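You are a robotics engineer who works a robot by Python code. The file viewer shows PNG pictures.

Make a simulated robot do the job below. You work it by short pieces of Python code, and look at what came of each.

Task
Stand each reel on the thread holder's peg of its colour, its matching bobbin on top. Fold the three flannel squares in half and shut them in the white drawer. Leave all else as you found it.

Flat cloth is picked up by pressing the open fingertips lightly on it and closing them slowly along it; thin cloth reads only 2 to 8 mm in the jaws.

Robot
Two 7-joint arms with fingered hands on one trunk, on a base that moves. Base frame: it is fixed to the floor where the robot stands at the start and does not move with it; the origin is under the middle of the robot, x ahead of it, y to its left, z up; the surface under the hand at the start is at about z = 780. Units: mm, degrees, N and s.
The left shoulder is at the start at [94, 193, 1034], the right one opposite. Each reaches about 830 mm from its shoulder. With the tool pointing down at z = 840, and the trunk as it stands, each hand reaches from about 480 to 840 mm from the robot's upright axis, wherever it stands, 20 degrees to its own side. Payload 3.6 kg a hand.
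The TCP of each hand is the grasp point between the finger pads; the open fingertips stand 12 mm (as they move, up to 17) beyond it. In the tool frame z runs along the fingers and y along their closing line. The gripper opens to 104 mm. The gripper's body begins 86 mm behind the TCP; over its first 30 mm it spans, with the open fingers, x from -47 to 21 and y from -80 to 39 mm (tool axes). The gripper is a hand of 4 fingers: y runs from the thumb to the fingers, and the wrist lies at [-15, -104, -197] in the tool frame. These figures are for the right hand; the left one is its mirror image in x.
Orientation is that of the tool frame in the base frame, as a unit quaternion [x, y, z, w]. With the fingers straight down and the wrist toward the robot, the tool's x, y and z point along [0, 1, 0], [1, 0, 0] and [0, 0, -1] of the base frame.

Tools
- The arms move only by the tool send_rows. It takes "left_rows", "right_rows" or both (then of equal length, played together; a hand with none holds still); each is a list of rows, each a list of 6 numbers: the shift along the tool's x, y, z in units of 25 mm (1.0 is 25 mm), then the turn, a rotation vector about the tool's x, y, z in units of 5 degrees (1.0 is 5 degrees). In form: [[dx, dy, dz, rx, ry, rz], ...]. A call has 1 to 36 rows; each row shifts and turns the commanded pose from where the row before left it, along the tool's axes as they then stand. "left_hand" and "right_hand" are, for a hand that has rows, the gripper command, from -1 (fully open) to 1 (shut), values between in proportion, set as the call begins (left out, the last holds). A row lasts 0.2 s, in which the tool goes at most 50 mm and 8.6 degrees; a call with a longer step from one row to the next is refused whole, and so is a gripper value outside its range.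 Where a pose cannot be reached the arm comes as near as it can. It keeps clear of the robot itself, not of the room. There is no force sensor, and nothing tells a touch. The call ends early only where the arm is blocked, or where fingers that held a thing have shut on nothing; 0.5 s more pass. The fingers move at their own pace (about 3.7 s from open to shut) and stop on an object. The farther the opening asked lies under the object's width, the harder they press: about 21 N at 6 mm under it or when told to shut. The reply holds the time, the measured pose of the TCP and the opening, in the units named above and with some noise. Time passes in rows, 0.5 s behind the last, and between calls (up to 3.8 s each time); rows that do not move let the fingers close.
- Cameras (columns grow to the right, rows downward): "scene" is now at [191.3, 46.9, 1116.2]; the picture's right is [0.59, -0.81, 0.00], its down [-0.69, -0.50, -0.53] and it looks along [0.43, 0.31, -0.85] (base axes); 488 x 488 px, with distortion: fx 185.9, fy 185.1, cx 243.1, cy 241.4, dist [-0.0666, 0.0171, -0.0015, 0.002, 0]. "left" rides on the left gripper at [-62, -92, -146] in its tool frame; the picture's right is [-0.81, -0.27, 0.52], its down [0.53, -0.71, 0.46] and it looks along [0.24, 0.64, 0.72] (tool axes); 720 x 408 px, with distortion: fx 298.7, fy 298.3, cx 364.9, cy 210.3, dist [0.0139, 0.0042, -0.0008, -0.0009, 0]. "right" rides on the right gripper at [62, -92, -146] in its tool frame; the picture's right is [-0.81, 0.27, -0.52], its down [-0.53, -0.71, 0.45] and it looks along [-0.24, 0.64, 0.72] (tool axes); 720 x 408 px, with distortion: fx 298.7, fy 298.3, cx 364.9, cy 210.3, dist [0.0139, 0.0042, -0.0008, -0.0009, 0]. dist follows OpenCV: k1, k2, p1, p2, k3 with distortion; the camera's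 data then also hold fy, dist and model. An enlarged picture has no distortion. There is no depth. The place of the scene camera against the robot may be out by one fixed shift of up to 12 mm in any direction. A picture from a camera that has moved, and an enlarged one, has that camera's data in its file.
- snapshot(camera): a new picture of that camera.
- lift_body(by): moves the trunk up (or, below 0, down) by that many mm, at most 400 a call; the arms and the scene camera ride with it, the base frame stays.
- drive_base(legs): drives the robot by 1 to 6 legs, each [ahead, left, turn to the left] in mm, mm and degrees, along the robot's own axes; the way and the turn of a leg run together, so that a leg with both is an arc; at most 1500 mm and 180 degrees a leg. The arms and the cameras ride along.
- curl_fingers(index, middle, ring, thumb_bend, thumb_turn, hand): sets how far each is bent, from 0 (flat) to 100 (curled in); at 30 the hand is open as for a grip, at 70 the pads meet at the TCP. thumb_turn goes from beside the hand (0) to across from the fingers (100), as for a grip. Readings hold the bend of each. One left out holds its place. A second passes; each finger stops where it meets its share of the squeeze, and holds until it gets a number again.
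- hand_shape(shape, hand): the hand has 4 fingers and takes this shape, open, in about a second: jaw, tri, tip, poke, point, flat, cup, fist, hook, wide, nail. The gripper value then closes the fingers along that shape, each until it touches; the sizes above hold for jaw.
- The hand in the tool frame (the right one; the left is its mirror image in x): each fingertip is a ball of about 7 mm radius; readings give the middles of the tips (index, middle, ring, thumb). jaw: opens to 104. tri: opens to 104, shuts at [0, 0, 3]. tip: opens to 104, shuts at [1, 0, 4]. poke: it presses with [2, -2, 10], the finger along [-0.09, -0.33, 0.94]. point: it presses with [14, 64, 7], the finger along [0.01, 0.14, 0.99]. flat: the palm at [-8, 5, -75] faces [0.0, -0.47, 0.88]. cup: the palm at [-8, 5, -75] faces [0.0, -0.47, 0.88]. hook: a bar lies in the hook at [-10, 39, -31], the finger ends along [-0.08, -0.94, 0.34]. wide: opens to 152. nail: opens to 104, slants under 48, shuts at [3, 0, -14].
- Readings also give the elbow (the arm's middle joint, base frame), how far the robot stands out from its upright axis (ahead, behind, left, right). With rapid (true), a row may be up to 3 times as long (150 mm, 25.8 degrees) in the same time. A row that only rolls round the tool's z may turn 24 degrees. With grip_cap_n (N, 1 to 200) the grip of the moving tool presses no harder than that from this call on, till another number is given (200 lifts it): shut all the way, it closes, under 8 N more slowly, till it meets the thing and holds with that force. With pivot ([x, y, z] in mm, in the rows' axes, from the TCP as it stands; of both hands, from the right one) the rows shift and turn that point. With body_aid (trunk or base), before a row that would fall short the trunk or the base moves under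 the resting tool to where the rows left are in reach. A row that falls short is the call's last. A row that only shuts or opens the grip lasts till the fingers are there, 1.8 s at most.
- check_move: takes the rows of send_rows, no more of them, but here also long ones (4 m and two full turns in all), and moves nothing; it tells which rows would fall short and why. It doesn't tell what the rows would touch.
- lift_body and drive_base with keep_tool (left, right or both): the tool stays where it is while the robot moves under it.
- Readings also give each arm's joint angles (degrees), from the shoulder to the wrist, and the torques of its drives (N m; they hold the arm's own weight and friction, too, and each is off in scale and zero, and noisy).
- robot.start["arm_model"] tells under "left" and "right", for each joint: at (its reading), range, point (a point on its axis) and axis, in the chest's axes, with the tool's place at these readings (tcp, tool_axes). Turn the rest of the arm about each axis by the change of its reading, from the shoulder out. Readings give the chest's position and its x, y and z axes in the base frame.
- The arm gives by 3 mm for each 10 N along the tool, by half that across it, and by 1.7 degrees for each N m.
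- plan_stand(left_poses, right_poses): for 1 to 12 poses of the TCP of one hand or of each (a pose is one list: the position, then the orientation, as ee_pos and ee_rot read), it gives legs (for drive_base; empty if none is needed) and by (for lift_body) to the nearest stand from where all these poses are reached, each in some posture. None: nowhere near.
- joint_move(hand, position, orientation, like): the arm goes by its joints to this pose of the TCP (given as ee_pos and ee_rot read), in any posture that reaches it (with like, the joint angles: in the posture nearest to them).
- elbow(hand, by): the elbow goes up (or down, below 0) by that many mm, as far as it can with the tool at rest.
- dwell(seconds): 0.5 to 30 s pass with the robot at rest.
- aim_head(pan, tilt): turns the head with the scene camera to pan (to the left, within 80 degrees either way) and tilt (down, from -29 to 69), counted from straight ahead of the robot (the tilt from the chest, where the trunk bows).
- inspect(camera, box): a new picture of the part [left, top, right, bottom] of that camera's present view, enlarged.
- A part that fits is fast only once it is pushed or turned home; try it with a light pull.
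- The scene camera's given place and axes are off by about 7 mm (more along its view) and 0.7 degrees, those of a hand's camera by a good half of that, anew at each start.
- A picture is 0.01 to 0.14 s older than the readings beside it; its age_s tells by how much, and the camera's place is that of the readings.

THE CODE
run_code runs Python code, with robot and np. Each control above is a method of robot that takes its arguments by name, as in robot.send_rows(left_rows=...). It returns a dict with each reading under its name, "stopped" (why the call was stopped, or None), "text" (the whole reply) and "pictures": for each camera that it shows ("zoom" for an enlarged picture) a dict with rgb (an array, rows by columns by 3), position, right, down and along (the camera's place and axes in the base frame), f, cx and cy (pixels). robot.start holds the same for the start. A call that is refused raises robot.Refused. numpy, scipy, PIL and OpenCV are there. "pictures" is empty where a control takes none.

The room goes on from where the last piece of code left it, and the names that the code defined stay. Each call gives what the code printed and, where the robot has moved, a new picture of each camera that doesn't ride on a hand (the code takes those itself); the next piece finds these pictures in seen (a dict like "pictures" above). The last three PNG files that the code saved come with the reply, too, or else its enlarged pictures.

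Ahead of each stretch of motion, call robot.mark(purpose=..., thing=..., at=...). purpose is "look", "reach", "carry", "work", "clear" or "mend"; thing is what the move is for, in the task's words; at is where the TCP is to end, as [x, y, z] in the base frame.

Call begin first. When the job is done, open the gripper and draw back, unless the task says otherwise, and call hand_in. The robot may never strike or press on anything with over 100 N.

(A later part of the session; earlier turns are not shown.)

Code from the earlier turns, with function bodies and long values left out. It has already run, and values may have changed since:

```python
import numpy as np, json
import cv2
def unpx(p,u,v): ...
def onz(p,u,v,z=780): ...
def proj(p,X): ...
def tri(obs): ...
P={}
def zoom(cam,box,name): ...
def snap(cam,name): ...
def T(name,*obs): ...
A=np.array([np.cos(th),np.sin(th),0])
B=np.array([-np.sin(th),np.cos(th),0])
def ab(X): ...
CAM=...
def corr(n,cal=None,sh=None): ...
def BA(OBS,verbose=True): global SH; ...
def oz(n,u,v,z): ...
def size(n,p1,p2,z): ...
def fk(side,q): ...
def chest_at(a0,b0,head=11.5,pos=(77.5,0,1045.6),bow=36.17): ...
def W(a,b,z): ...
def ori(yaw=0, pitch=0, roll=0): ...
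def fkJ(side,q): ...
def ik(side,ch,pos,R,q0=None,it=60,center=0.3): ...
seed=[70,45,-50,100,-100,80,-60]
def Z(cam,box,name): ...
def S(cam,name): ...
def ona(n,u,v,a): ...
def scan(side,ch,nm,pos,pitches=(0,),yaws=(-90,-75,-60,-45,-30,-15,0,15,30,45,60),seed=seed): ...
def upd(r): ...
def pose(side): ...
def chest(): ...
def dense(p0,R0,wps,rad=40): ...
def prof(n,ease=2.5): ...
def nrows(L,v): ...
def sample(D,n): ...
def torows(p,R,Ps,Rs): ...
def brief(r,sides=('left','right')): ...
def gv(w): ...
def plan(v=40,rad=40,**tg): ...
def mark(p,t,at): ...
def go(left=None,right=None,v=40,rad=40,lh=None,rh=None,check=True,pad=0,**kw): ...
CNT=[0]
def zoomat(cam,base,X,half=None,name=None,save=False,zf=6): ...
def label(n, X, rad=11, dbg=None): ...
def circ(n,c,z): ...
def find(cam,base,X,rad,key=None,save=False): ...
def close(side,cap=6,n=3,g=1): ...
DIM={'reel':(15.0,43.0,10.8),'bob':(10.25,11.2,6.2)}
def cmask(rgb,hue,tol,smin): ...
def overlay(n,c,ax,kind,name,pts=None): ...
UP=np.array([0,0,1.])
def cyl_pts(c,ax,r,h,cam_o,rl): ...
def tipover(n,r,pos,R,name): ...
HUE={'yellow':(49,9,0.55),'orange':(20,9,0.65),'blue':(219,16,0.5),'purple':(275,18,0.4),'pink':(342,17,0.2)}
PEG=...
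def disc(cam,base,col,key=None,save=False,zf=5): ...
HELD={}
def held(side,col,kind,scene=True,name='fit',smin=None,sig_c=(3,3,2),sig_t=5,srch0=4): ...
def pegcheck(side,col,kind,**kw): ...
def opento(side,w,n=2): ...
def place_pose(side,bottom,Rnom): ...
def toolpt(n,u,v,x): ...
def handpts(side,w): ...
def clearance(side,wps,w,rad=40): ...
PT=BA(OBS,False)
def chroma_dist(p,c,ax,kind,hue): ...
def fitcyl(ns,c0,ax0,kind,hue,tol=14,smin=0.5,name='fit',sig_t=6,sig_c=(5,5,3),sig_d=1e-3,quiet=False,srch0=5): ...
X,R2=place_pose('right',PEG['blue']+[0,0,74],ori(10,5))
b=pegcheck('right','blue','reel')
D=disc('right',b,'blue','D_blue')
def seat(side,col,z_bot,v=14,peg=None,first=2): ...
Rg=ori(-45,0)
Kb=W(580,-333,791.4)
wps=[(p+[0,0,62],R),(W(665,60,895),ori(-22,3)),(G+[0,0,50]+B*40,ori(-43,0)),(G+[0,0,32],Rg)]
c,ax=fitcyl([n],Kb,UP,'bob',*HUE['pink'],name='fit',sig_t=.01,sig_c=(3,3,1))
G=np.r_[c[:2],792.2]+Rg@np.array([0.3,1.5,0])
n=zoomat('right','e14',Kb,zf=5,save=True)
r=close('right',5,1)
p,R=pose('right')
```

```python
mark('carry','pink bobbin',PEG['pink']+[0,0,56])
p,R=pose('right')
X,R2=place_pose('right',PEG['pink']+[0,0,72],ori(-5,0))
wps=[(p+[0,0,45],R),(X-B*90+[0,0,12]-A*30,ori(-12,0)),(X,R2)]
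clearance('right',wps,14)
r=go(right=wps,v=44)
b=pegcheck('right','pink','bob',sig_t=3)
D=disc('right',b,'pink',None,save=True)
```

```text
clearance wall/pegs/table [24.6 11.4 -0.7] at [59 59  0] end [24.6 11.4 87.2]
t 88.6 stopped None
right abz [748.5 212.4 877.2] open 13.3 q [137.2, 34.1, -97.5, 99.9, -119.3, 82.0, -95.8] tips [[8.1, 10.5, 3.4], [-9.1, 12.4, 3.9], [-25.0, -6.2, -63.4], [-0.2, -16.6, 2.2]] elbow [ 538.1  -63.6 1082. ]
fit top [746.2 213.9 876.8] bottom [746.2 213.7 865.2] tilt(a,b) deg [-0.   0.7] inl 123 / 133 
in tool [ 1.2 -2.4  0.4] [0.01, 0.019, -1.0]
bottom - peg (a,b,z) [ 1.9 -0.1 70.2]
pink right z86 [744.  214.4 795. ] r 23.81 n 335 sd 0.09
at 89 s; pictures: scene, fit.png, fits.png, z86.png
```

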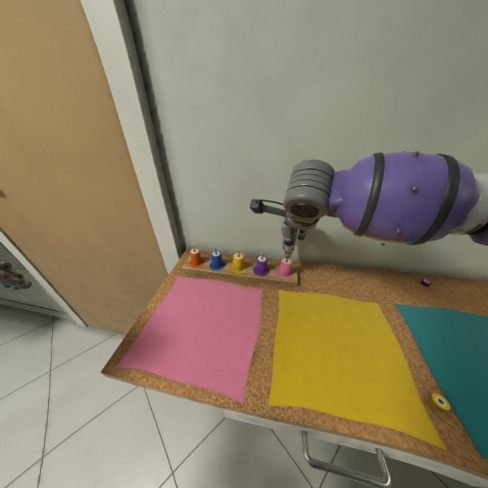

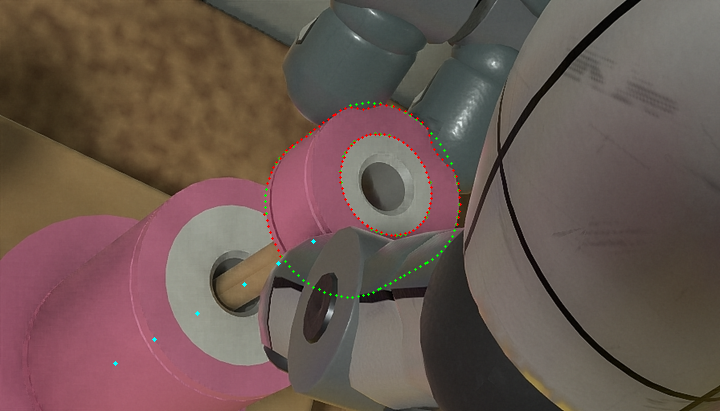

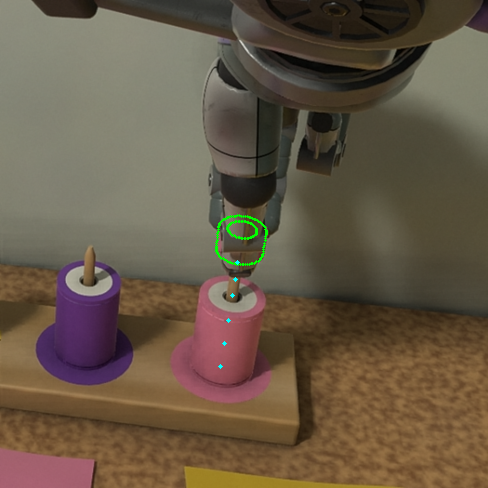

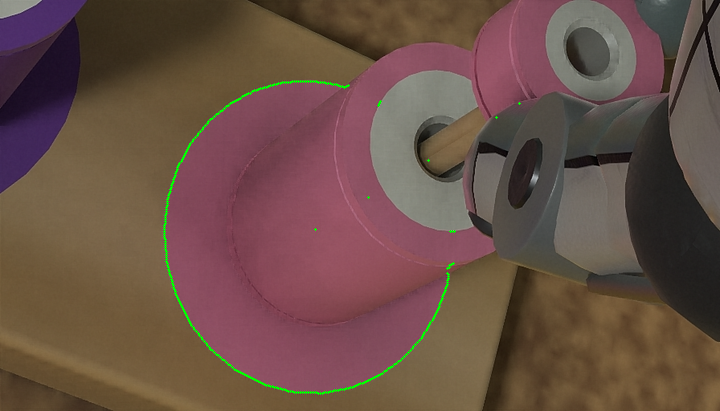

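```python
def bob_seat(col,D,thing):
    PEG[col]=D
    r=seat('right',col,840,v=10,first=1)
    CNT[0]+=1;nm='seat%d'%CNT[0];P[nm]=robot.snapshot(camera='right')['pictures']['right'];CAM[nm]='right'
    zoomat('right',nm,PEG[col]+[0,0,50],zf=5,save=True)
    mark('clear',thing,pose('right')[0]+[0,0,40])
    return opento('right',33,1)
def bob_approach(Kb,Rg,col,mids,thing):
    p,R=pose('right');G=np.r_[Kb[:2],792.2]+Rg@np.array([0.3,2,0])
    wps=[(p+[0,0,38],R)]+mids(G)+[(G+[0,0,32],Rg)]
    clearance('right',wps+[(G,Rg)],33,25)
    mark('reach',thing,G)
    r=go(right=wps,v=46,rad=25)
    CNT[0]+=1;nm='ap%d'%CNT[0];S('right',nm)
    n=zoomat('right',nm,Kb,zf=6)
    return fitcyl([n],Kb,UP,'bob',*HUE[col],name='fit',sig_t=.01,sig_c=(3,3,.7))[0]
bob_seat('pink',D,'pink bobbin')
Rg=ori(-45,0)
c=bob_approach(W(684,-345.8,791.5),Rg,'blue',lambda G:[(W(712,0,880),ori(-22,0)),(G+[0,0,50]+B*40,ori(-43,0))],'blue bobbin')
```

```text
clearance wall/pegs/table [18.9  6.6 59. ] at [ 0 32 59] end [21.1  6.6 59. ]
t 89.7 stopped None
right abz [746.3 213.2 851.9] open 13.5 q [134.6, 34.5, -98.6, 101.0, -122.1, 80.3, -93.6] tips [[8.1, 10.5, 3.4], [-9.1, 12.4, 3.9], [-25.0, -6.2, -63.4], [-0.2, -16.6, 2.2]] elbow [ 538.9  -64.7 1069. ]
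t 91.0 stopped None
right abz [746.3 213.  851.8] open 32.0 q [134.6, 34.5, -98.6, 101.0, -122.1, 80.3, -93.6] tips [[9.1, 24.5, 4.6], [-8.7, 23.4, 3.8], [-25.5, -6.9, -56.6], [-0.8, -24.4, 2.8]] elbow [ 538.9  -64.7 1069. ]
clearance wall/pegs/table [19.6 10.5  8.8] at [ 0  0 59] end [ 84.9 441.3   8.8]
t 94.8 stopped None
right abz [ 685.5 -346.9  822.4] open 32.6 q [128.1, 93.4, -94.5, 85.8, -119.4, 63.8, -124.3] tips [[9.1, 24.5, 4.6], [-8.7, 23.4, 3.8], [-25.5, -6.9, -56.6], [-0.6, -25.2, 3.5]] elbow [ 311.5 -269.5 1032. ]
fit top [ 683.7 -345.9  791.2] bottom [ 683.7 -345.9  779.6] tilt(a,b) deg [0. 0.] inl 114 / 123
at 95 s; pictures: scene, z88.png, ap89.png, fit.png
```

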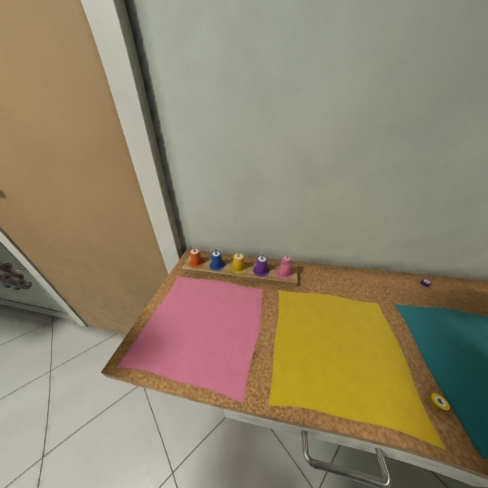

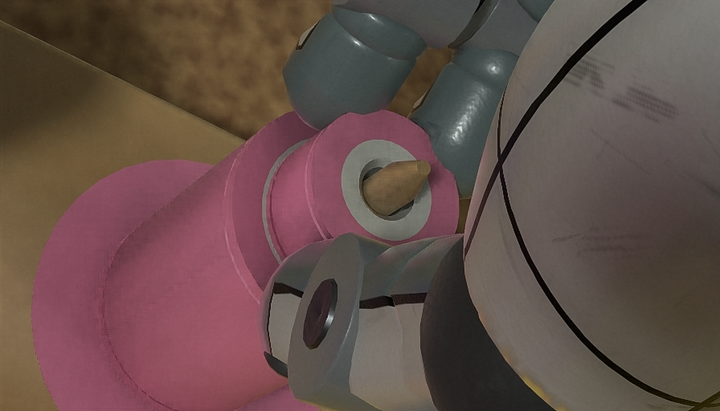

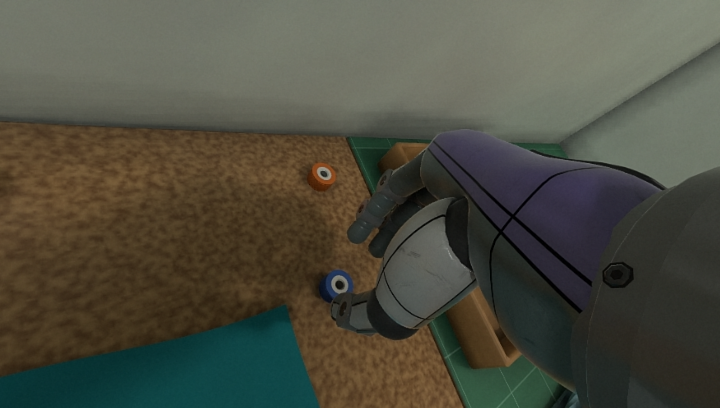

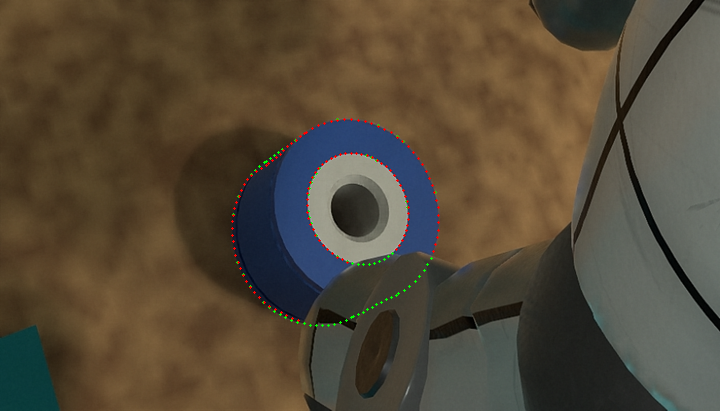

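```python
for nm,o in [('box top far corner',[('e13',364,68),('e14',383,37),('ap89',397,143)]),('box bottom far corner',[('e13',351,89),('e14',366,62),('ap89',379,161)])]:
    X,e=tri([(corr(n),u,v) for n,u,v in o]);print(nm,ab(X),e)
print(ab(oz('ap89',476,367,780)),ab(oz('ap89',505,364,820)))
def bob_grip(c,Rg,col,zg=792.2):
    G=np.r_[c[:2],zg]+Rg@np.array([0.3,2,0]);wps=[(G+[0,0,14],Rg),(G,Rg)];clearance('right',wps,33)
    r=go(right=wps,v=16)
    r=close('right',5,1)
    p,R=pose('right');HELD['right']=(R.T@(c-p),R.T@UP,'bob')
    held('right',col,'bob',scene=False,name='fit0',sig_t=3)
    assert 8<r['right_opening']<19
def bob_carry(col,Rp,mids,thing):
    mark('carry',thing,PEG[col]+[0,0,56]);p,R=pose('right')
    X,R2=place_pose('right',PEG[col]+[0,0,73],Rp)
    wps=[(p+[0,0,45]-A*5,R)]+mids(X)+[(X,R2)];clearance('right',wps,14)
    r=go(right=wps,v=44)
    b=pegcheck('right',col,'bob',sig_t=3);return disc('right',b,col,None)
bob_grip(c,Rg,'blue')
D=bob_carry('blue',ori(10,0),lambda X:[(W(695,80,885),ori(-16,0)),(X-B*70+[0,0,14]-A*18,ori(4,0))],'blue bobbin')
```

```text
box top far corner [ 785.8 -443.7  812.5] [0.6, 1.1, 1.0]
box bottom far corner [ 787.4 -445.   781.5] [1.2, 0.8, 1.0]
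[ 586.9 -444.7  780. ] [ 593.  -429.1  820. ]
clearance wall/pegs/table [ 85.2 439.7  -0.3] at [32 59 59] end [ 85.2 439.7  -0.3]
t 95.6 stopped None
right abz [ 685.9 -347.2  792.2] open 32.6 q [124.5, 92.6, -96.7, 85.1, -120.7, 59.0, -121.6] tips [[9.1, 24.5, 4.6], [-8.7, 23.4, 3.8], [-25.5, -6.9, -56.6], [-0.6, -25.2, 3.5]] elbow [ 315.8 -268.4 1030. ]
t 97.3 stopped None
right abz [ 685.8 -347.1  792.6] open 12.1 q [124.6, 92.6, -96.7, 85.2, -120.6, 59.1, -121.6] tips [[9.4, 10.6, 5.1], [-9.8, 13.2, 4.0], [-25.1, -6.9, -61.5], [1.2, -15.6, 2.5]] elbow [ 314.9 -268.2 1031. ]
fit top [ 683.8 -346.3  791.6] bottom [ 683.5 -346.1  780. ] tilt(a,b) deg [ 1.4 -1. ] inl 84 / 104 
in tool [-0.8 -2.   1. ] [0.0, 0.031, -1.0]
clearance wall/pegs/table [24.8 11.1 -0.4] at [59 59  0] end [24.8 11.1 89.7]
t 102.0 stopped None
right abz [748.7 413.2 881.6] open 11.9 q [131.1, 3.0, -88.7, 69.6, -121.9, 78.3, -110.0] tips [[9.3, 10.0, 3.6], [-9.8, 13.2, 4.0], [-25.2, -4.8, -63.9], [0.0, -15.6, 3.4]] elbow [ 550.1  105.5 1058. ]
fit top [747.6 413.1 880.7] bottom [747.7 413.  869.1] tilt(a,b) deg [-0.5  0.2] inl 138 / 154 
in tool [ 0.  -1.2  0.9] [0.01, 0.02, -1.0]
bottom - peg (a,b,z) [ 2.3  0.7 74.1]
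blue right z96 [745.3 412.4 795. ] r 23.69 n 329 sd 0.09
at 102 s; pictures: scene, fit0.png, fit.png, fits.png
```

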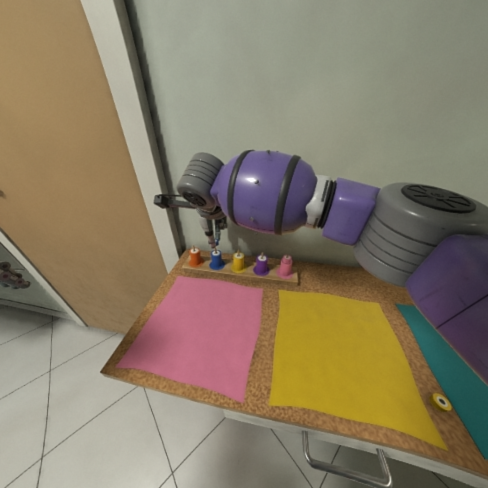

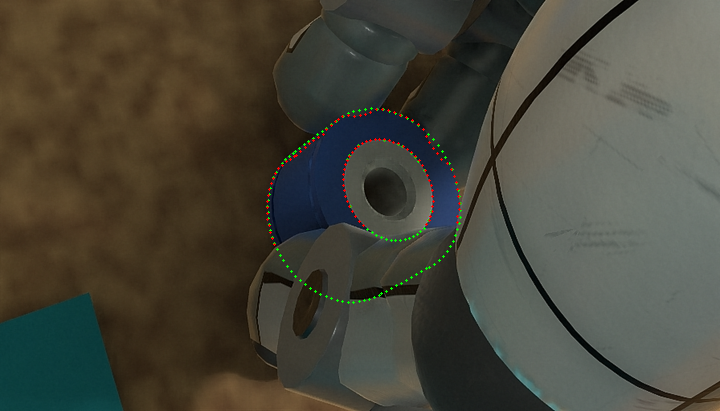

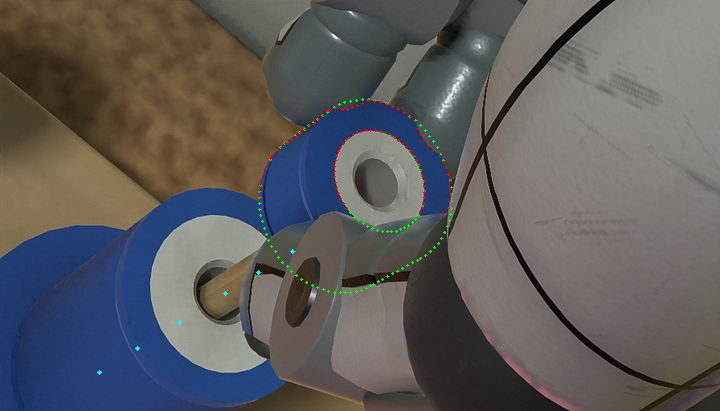

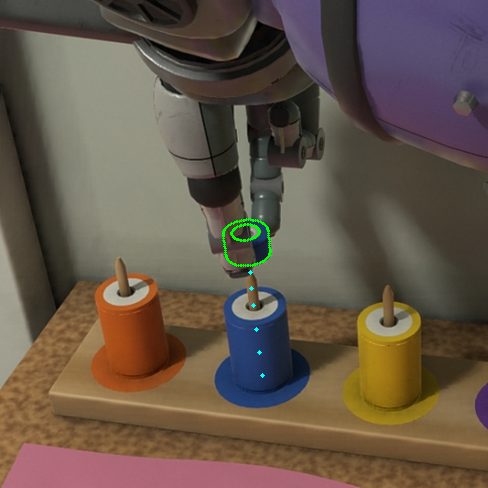

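```python
bob_seat('blue',D,'blue bobbin')
Rg=ori(-66,4)
c=bob_approach(W(771.5,-368.3,791.5),Rg,'orange',lambda G:[(W(705,50,892),ori(-28,2)),(G+[0,0,55]+B*50-A*14,ori(-62,4))],'orange bobbin')
```

```text
clearance wall/pegs/table [18.3  7.7 59.6] at [ 0 36 59] end [20.3  7.7 59.6]
t 103.5 stopped None
right abz [746.4 412.5 852.2] open 11.3 q [128.5, 3.5, -90.4, 70.7, -123.8, 76.6, -107.9] tips [[9.3, 10.0, 3.6], [-9.8, 13.2, 4.0], [-25.2, -4.8, -63.9], [0.8, -16.4, 3.2]] elbow [ 551.6  103.1 1043. ]
t 104.9 stopped None
right abz [746.4 412.5 852. ] open 30.4 q [128.5, 3.5, -90.4, 70.7, -123.7, 76.6, -107.9] tips [[9.1, 22.6, 3.1], [-9.0, 23.0, 4.6], [-25.0, -7.7, -55.8], [0.1, -24.7, 3.1]] elbow [ 551.6  103.1 1043. ]
clearance wall/pegs/table [10.8 11.8 11.6] at [59  0 59] end [ 10.8 457.5  11.6]
t 109.5 stopped None
right abz [ 772.3 -371.   822.6] open 30.8 q [125.6, 71.2, -92.7, 53.4, -119.9, 66.5, -112.6] tips [[9.1, 22.6, 3.1], [-9.0, 23.0, 4.6], [-25.0, -7.7, -55.8], [0.1, -24.7, 3.1]] elbow [ 422.3 -221.6 1031. ]
fit top [ 771.6 -367.9  791.8] bottom [ 771.6 -367.9  780.2] tilt(a,b) deg [ 0. -0.] inl 111 / 116
at 110 s; pictures: scene, z98.png, ap99.png, fit.png
```

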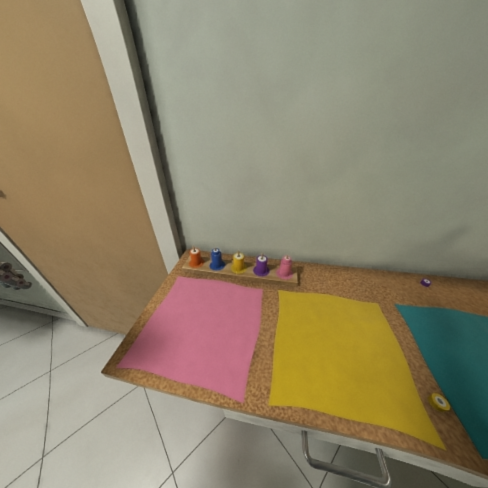

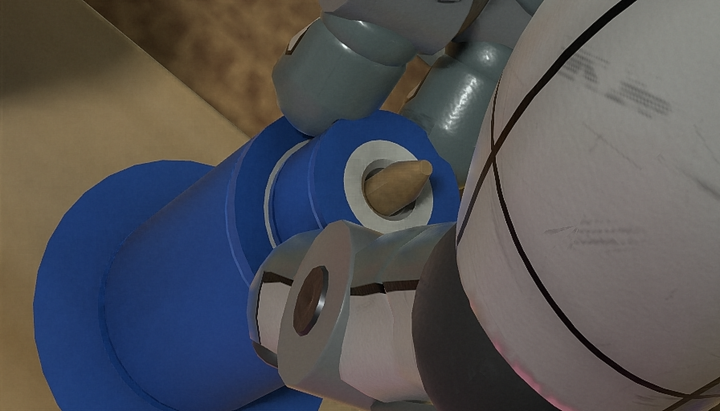

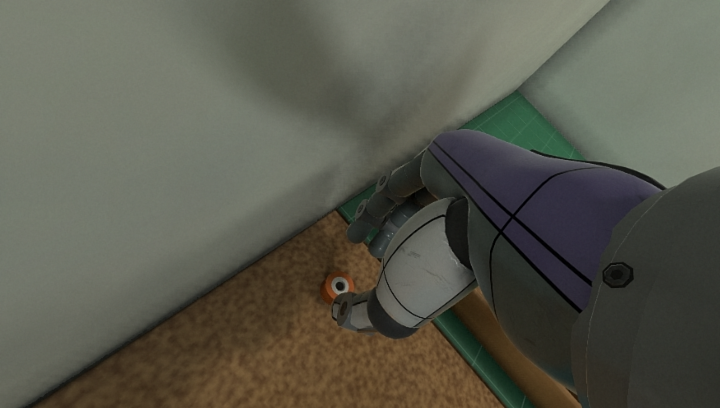

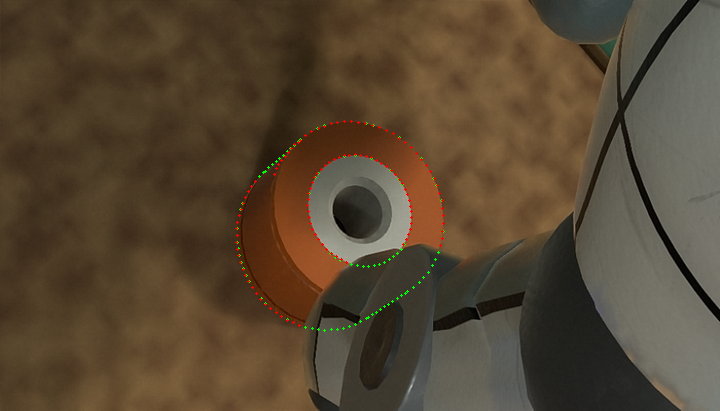

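```python
bob_grip(c,Rg,'orange',792.3)
D=bob_carry('orange',ori(22,4),lambda X:[(W(700,80,890),ori(-22,4)),(X-B*70+[0,0,14]-A*18,ori(15,4))],'orange bobbin')
```

```text
clearance wall/pegs/table [ 10.7 453.8  -0.8] at [47 59 59] end [ 10.7 453.8  -0.8]
t 110.2 stopped None
right abz [ 773.1 -368.9  793.1] open 30.8 q [121.7, 70.7, -93.3, 53.2, -119.7, 63.0, -109.8] tips [[9.1, 22.6, 3.1], [-8.6, 22.7, 4.3], [-25.0, -7.7, -55.8], [0.1, -24.7, 3.1]] elbow [ 424.6 -220.1 1022. ]
t 111.7 stopped None
right abz [ 773.  -368.6  792.8] open 11.3 q [121.6, 70.6, -93.3, 53.2, -119.7, 62.9, -109.8] tips [[9.2, 9.6, 4.0], [-8.3, 14.7, 4.0], [-24.9, -7.1, -59.9], [-0.3, -14.9, 2.8]] elbow [ 424.6 -220.1 1022. ]
fit top [ 770.8 -367.2  793.3] bottom [ 771.4 -366.9  781.7] tilt(a,b) deg [-2.9 -1.6] inl 65 / 89 
in tool [-1.5 -2.2 -0.6] [0.012, 0.004, -1.0]
clearance wall/pegs/table [11.6  8.4 -0.8] at [ 0 59  0] end [22.4  8.4 88.5]
t 116.8 stopped None
right abz [747.4 480.3 876.6] open 10.4 q [129.7, -8.7, -87.6, 50.8, -116.9, 69.1, -127.4] tips [[9.2, 9.6, 4.0], [-7.8, 14.8, 5.6], [-25.3, -4.6, -64.4], [-0.3, -14.9, 2.8]] elbow [ 529.7  165.7 1054. ]
fit top [747.9 479.3 875.2] bottom [747.8 479.6 863.6] tilt(a,b) deg [ 0.6 -1.6] inl 124 / 139 
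in tool [-1.2  0.1  1.4] [-0.02, 0.004, -1.0]
bottom - peg (a,b,z) [ 2.1  1.1 68.6]
orange right z106 [745.5 478.2 795. ] r 23.84 n 330 sd 0.09
at 117 s; pictures: scene, fit0.png, fit.png, fits.png
```

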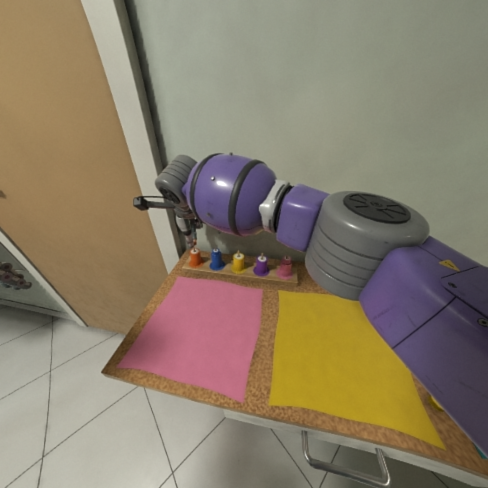

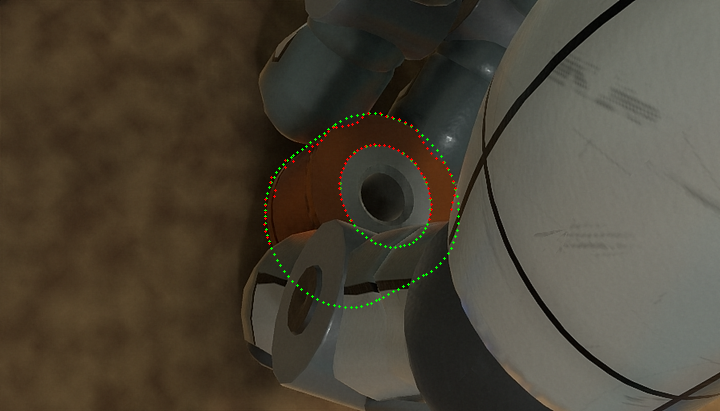

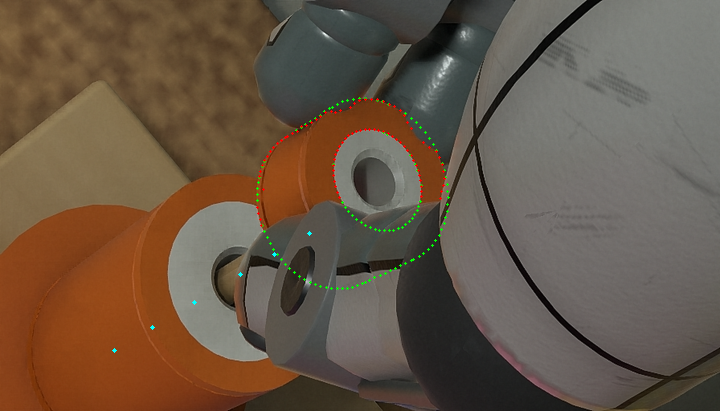

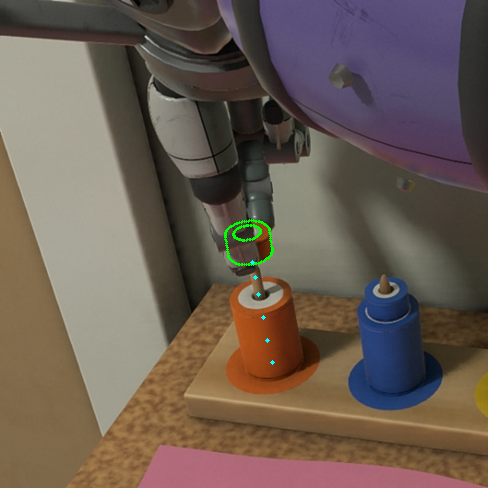

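```python
bob_seat('orange',D,'orange bobbin')
Rg=ori(-69,5)
c=bob_approach(W(777,-182.3,791.5),Rg,'purple',lambda G:[(W(712,170,895),ori(-22,4)),(G+[0,0,58]+B*50-A*18,ori(-64,5))],'purple bobbin')
```

```text
clearance wall/pegs/table [18.8  9.1 60.3] at [ 0 37 59] end [21.5  9.1 60.3]
t 118.3 stopped None
right abz [745.2 479.4 853. ] open 9.7 q [128.0, -9.1, -89.7, 51.2, -118.5, 68.3, -126.1] tips [[9.2, 9.6, 4.0], [-8.5, 13.7, 4.3], [-25.2, -5.8, -63.2], [-0.3, -14.9, 2.8]] elbow [ 529.1  167.9 1044. ]
t 119.9 stopped None
right abz [745.2 479.4 853. ] open 31.1 q [128.0, -9.1, -89.7, 51.2, -118.5, 68.3, -126.1] tips [[7.8, 24.1, 4.0], [-9.8, 23.5, 4.1], [-24.6, -7.8, -56.1], [-0.5, -23.9, 2.7]] elbow [ 529.1  167.9 1044. ]
clearance wall/pegs/table [ 6.4 12.8  9.8] at [59  0 59] end [  6.4 279.3   9.8]
t 123.9 stopped None
right abz [ 779.3 -185.1  822.7] open 31.1 q [123.4, 66.4, -90.3, 83.6, -128.2, 87.6, -80.1] tips [[7.8, 24.1, 4.0], [-9.8, 23.5, 4.1], [-24.9, -7.6, -54.5], [-0.5, -23.9, 2.7]] elbow [ 441.8 -206.2 1031. ]
fit top [ 776.9 -181.7  791.3] bottom [ 776.9 -181.7  779.7] tilt(a,b) deg [0. 0.] inl 93 / 96
at 124 s; pictures: scene, z108.png, ap109.png, fit.png
```

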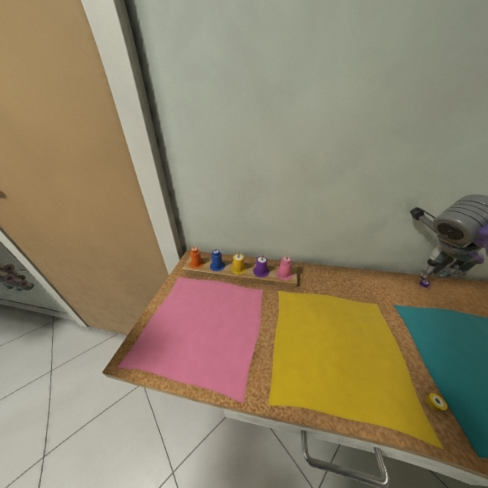

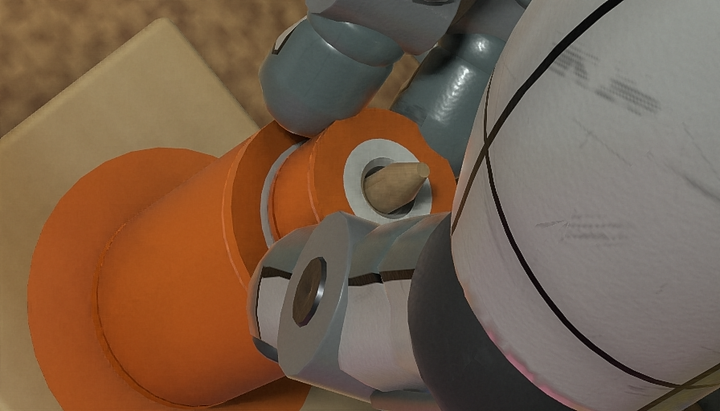

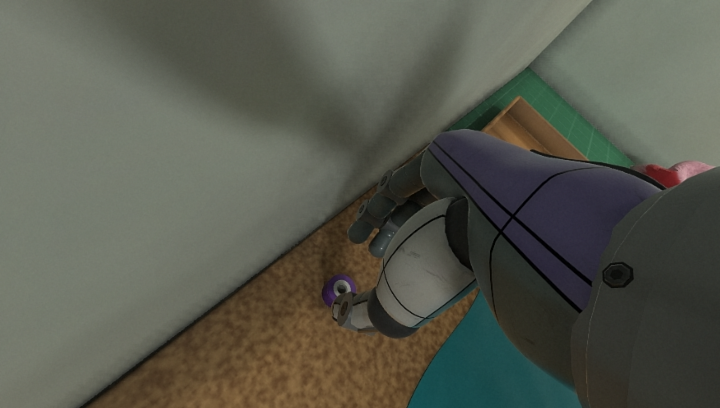

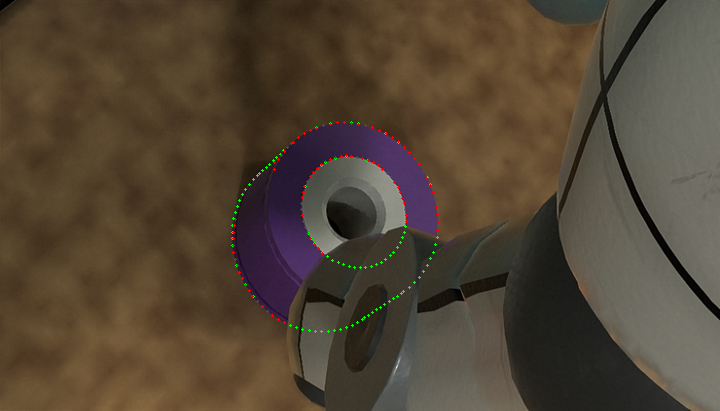

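```python
bob_grip(c,Rg,'purple',792.0)
D=bob_carry('purple',ori(-10,4),lambda X:[(W(730,40,880),ori(-40,4)),(X-B*70+[0,0,16]-A*18,ori(-18,4))],'purple bobbin')
```

```text
clearance wall/pegs/table [  5.8 274.4  -1.3] at [ 0 59 59] end [  6.5 274.4  -1.3]
t 124.7 stopped None
right abz [ 777.9 -182.7  792.6] open 31.1 q [120.1, 65.8, -91.1, 83.2, -129.2, 85.0, -77.7] tips [[7.8, 24.1, 4.0], [-9.8, 23.5, 4.1], [-24.9, -7.6, -54.5], [-0.5, -23.9, 2.7]] elbow [ 444.3 -203.7 1022. ]
t 126.2 stopped None
right abz [ 777.8 -182.9  792.9] open 13.1 q [120.1, 65.8, -91.1, 83.2, -129.2, 85.0, -77.8] tips [[7.8, 12.5, 3.1], [-9.1, 13.6, 3.6], [-25.5, -6.8, -60.7], [-0.3, -14.7, 3.1]] elbow [ 444.3 -203.7 1022. ]
fit top [ 776.6 -182.3  791.7] bottom [ 776.8 -181.9  780.1] tilt(a,b) deg [-0.7 -2.1] inl 86 / 101 
in tool [-1.  -1.   1.2] [0.058, 0.031, -0.998]
clearance wall/pegs/table [ 6.1 12.2 -0.8] at [ 0 59  0] end [25.2 12.2 89.2]
t 129.6 stopped None
right abz [746.  280.6 882.4] open 13.1 q [131.6, 23.5, -89.9, 93.2, -123.8, 88.6, -89.1] tips [[7.8, 12.5, 3.1], [-9.1, 13.6, 3.6], [-26.1, -5.2, -63.9], [-0.3, -14.7, 3.1]] elbow [ 554.    -5.6 1062. ]
fit top [745.8 281.  880.8] bottom [745.9 280.9 869.2] tilt(a,b) deg [-0.7  0.5] inl 141 / 153 
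in tool [ 0.2 -0.4  1.6] [0.07, 0.02, -0.997]
bottom - peg (a,b,z) [ 1.2  0.5 74.2]
purple right z116 [744.4 280.3 795. ] r 23.71 n 322 sd 0.08
at 130 s; pictures: scene, fit0.png, fit.png, fits.png
```

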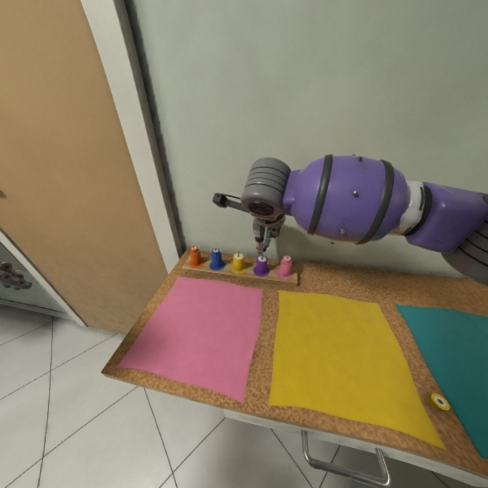

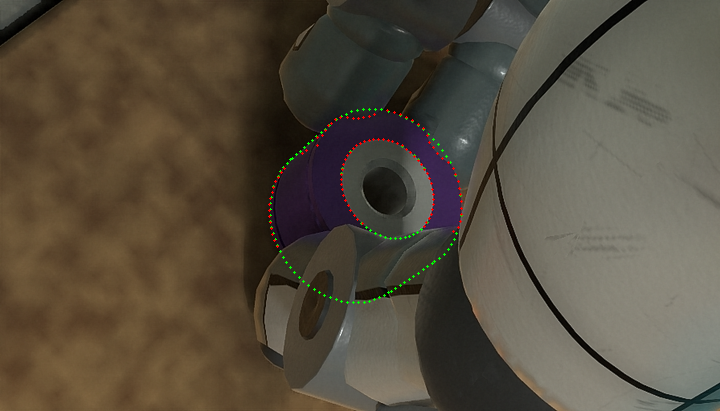

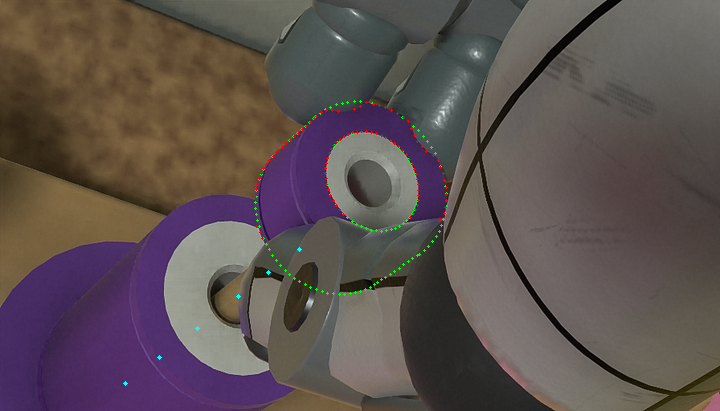

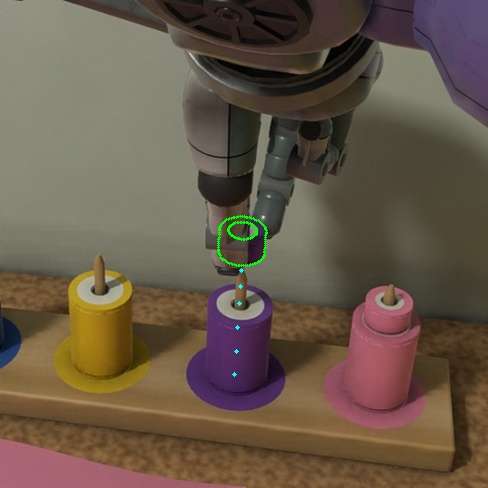

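```python
bob_seat('purple',D,'purple bobbin')
S('scene','s6');n=zoomat('scene','s6',PT['ybob'],save=True)
def outline(n,hue,z=781,minarea=800):
    p=corr(n);m=cmask(p['rgb'],*hue).astype(np.uint8);m=cv2.morphologyEx(m,cv2.MORPH_OPEN,np.ones((3,3),np.uint8))
    cs,_=cv2.findContours(m,cv2.RETR_EXTERNAL,cv2.CHAIN_APPROX_NONE);c=max(cs,key=cv2.contourArea)[:,0,:].astype(float)
    return np.array([ab(onz(p,u,v,z)) for u,v in c[::2]])
HUE['teal']=(183,14,0.4)
for col in ('yellow','teal'):
    Q=outline(n,HUE[col]);print(col,[(a,round((np.min if col=='yellow' else np.max)(Q[abs(Q[:,0]-a)<3,1]),1)) for a in (455,470,487,505,520) if (abs(Q[:,0]-a)<3).any()])
ch=chest()
print('yaws -60..30')
seedL=[50,50,55,110,90,-90,40]
for sd,sdd in (('left',seedL),('right',seed)):
  for nm,pos in [('ybob',W(487,-35,792)),('ypeg',W(744,346,870))]:
    scan(sd,ch,sd+nm,pos,(0,),yaws=(-60,-45,-30,-20,-10,0,10,30),seed=sdd)
for a0,b0,hd in [(60,230,22),(30,220,22),(0,200,22),(40,260,15),(20,240,18)]:
    print(a0,b0,hd)
    for nm,pos in [('ybob',W(487,-35,792)),('ypeg',W(744,346,870))]:
        scan('right',chest_at(a0,b0,hd),nm,pos,(0,),yaws=(-60,-45,-30,-20,-10,0,10,30),seed=seed)
```

```text
clearance wall/pegs/table [21.6  8.6 60.3] at [ 0 38 59] end [22.5  8.6 60.3]
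t 131.0 stopped None
right abz [744.8 279.9 852.9] open 13.1 q [128.8, 24.0, -91.3, 93.9, -126.0, 86.5, -87.4] tips [[7.8, 12.5, 3.1], [-9.1, 13.6, 3.6], [-26.1, -5.2, -63.9], [-0.3, -14.7, 3.1]] elbow [ 554.4   -8.7 1047. ]
t 132.4 stopped None
right abz [744.7 279.8 852.9] open 31.0 q [128.8, 24.0, -91.3, 93.9, -125.9, 86.5, -87.4] tips [[9.4, 22.6, 4.1], [-8.7, 23.4, 3.3], [-25.8, -6.7, -56.4], [-0.1, -24.7, 2.5]] elbow [ 554.4   -8.7 1047. ]
yellow [(455, np.float64(-12.6)), (470, np.float64(-12.4)), (487, np.float64(-13.6)), (505, np.float64(-15.9)), (520, np.float64(-18.0))]
teal [(455, np.float64(-54.0)), (470, np.float64(-55.6)), (487, np.float64(-56.3)), (505, np.float64(-56.7)), (520, np.float64(-56.8))]
yaws -60..30
  leftybob p 0    6    3    x    x    x    x    x    x
  leftypeg p 0   39   42   43   41   38   35   31   24
  rightybob p 0    x    x    x    x    x    x    x    x
  rightypeg p 0    8   16   22   26   30   34   35   38
60 230 22
  ybob     p 0    x    x    x    x    x    x    x    6
  ypeg     p 0    x   13   22   27   31   34   36   29
30 220 22
  ybob     p 0    5    1    x    x    0    1    3   10
  ypeg     p 0    x    x   12   19   25   28   32   20
0 200 22
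  ybob     p 0    7    7    5    4    4    6    8   14
  ypeg     p 0    x    x    x    x    6   16   20    7
40 260 15
  ybob     p 0    8    4    3    3    4    6    8    2
  ypeg     p 0    x    x   10   16   21   25   28   17
20 240 18
  ybob     p 0    8    6    4    4    5    6    9    8
  ypeg     p 0    x    x    x   13   19   23   26   13
at 132 s; pictures: scene, z118.png, s6.png, z119.png
```

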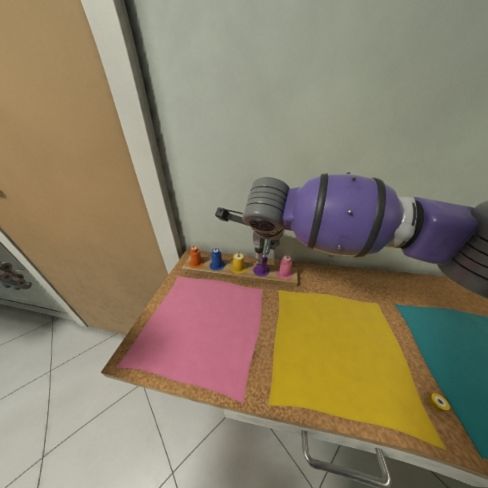

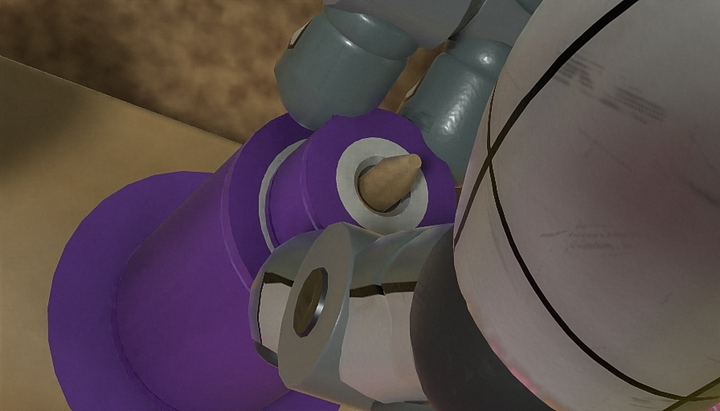

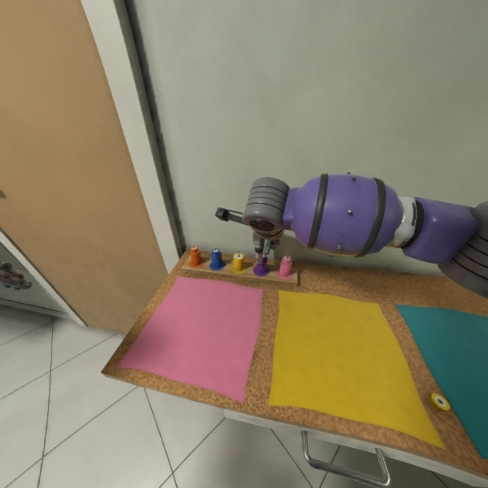

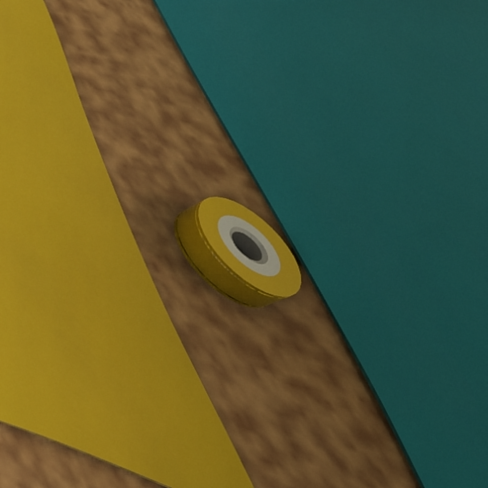

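```python
p,R=pose('right')
r=go(right=[(p+[0,0,36],R)],v=25)
Kb=W(487,-35.3,791.5);Rg=ori(10,0);G=np.r_[Kb[:2],792.2]+Rg@np.array([0.3,2,0])
mark('reach','yellow bobbin',G)
r=upd(robot.drive_base(legs=[[-116,8,0]]));brief(r);print(r['robot x, y, heading'])
wps=[(G+[0,0,50]+B*40+A*15,ori(8,0)),(G+[0,0,32],Rg)]
r=go(right=wps,v=42,rad=25)
S('right','e15');n=zoomat('right','e15',Kb,zf=6)
c=fitcyl([n],Kb,UP,'bob',*HUE['yellow'],name='fit',sig_t=.01,sig_c=(3,3,.7))[0]
```

```text
t 133.2 stopped None
right abz [744.5 279.8 888.7] open 31.1 q [132.0, 23.8, -89.2, 93.3, -122.7, 88.9, -89.6] tips [[9.4, 22.6, 4.1], [-8.7, 23.4, 3.3], [-24.7, -6.7, -54.8], [-0.1, -24.7, 2.5]] elbow [ 553.6   -7.5 1065. ]
t 134.7 stopped None
left abz [320.9 684.5 921.6] open 103.7 q [21.5, 65.5, 52.2, 125.3, 76.7, -96.8, 14.9] tips [[-6.5, 57.5, 3.3], [10.8, 57.9, 4.2], [27.6, 59.8, -0.4], [0.3, -59.0, 2.3]] elbow [  0.5 689.7 925. ]
right abz [630.3 266.2 889.4] open 31.1 q [132.0, 23.8, -89.1, 93.3, -122.7, 89.0, -89.6] tips [[9.4, 22.6, 4.1], [-8.7, 23.4, 3.3], [-24.7, -6.7, -54.8], [-0.1, -24.7, 2.5]] elbow [ 439.6  -21.1 1065. ]
[-32.0, 193.6, 21.7]
t 137.4 stopped None
right abz [488.1 -34.4 823.7] open 31.1 q [122.9, 93.7, -89.9, 137.3, -120.1, 62.4, -128.6] tips [[9.4, 22.6, 4.1], [-8.7, 23.4, 3.3], [-24.7, -6.7, -54.8], [-0.1, -24.7, 2.5]] elbow [ 195.6 -282.7 1034. ]
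fit top [487.3 -36.2 791.8] bottom [487.3 -36.2 780.2] tilt(a,b) deg [-0.  0.] inl 117 / 119
at 137 s; pictures: scene, e15.png, fit.png
```

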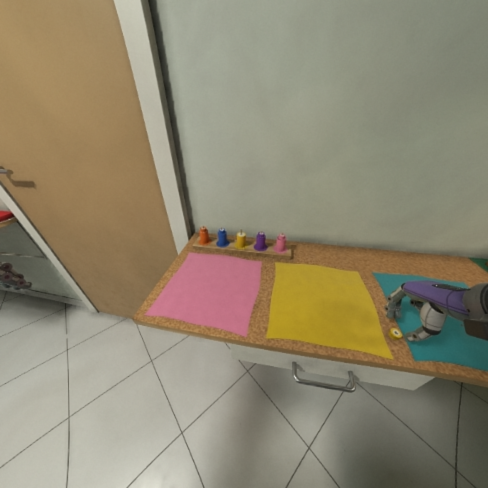

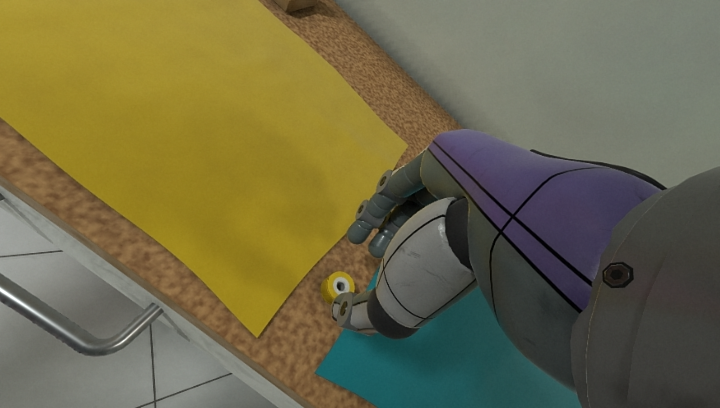

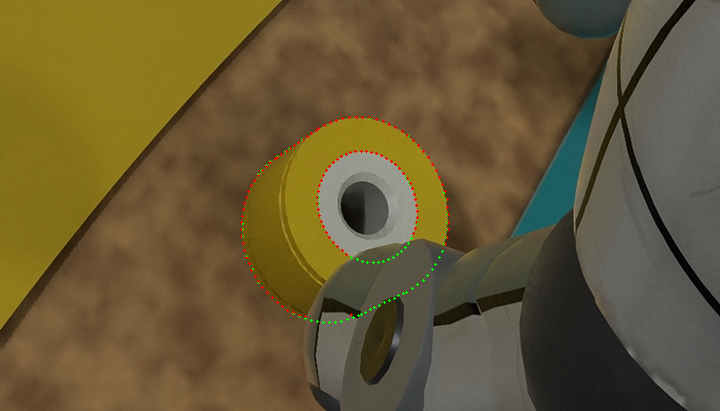

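```python
bob_grip(c,Rg,'yellow',792.2)
D=bob_carry('yellow',ori(10,0),lambda X:[(X-B*40+[0,0,14]-A*45,ori(10,0))],'yellow bobbin')
```

```text
clearance wall/pegs/table [275.7 301.7  -0.3] at [47  0 59] end [275.7 301.9  -0.3]
t 139.0 stopped None
right abz [490.5 -35.4 792.3] open 31.1 q [118.6, 92.9, -92.9, 136.2, -127.0, 57.8, -125.3] tips [[9.4, 22.6, 4.1], [-8.7, 23.4, 3.3], [-24.7, -6.7, -54.8], [-0.1, -24.7, 2.5]] elbow [ 199.7 -282.5 1031. ]
t 140.5 stopped None
right abz [490.6 -35.4 792.3] open 11.5 q [118.6, 92.9, -92.9, 136.2, -127.0, 57.8, -125.3] tips [[9.3, 10.1, 4.3], [-8.0, 14.3, 4.5], [-24.6, -6.8, -58.7], [-0.3, -15.7, 3.2]] elbow [ 199.7 -282.5 1031. ]
fit top [489.1 -36.1 792.6] bottom [488.9 -35.9 781. ] tilt(a,b) deg [ 0.8 -0.9] inl 78 / 97 
in tool [-0.4 -1.6 -0.3] [-0.018, 0.011, -1.0]
clearance wall/pegs/table [27.9  7.6 -0.7] at [59 58  0] end [27.9  8.8 87.9]
t 143.8 stopped None
right abz [744.3 347.5 880.7] open 10.3 q [129.8, -3.4, -87.9, 33.6, -114.3, 65.3, -138.5] tips [[9.3, 10.1, 4.3], [-8.0, 14.3, 4.5], [-25.0, -5.0, -64.2], [-0.3, -15.7, 3.2]] elbow [ 425.6  125.7 1056. ]
fit top [743.5 346.4 880.1] bottom [743.5 346.3 868.5] tilt(a,b) deg [-0.2  0.3] inl 118 / 132 
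in tool [-0.9 -1.1  0.6] [-0.013, 0.006, -1.0]
bottom - peg (a,b,z) [-1.1  0.  73.5]
yellow right z126 [744.7 346.1 795. ] r 24.02 n 326 sd 0.11
at 144 s; pictures: scene, fit0.png, fit.png, fits.png
```

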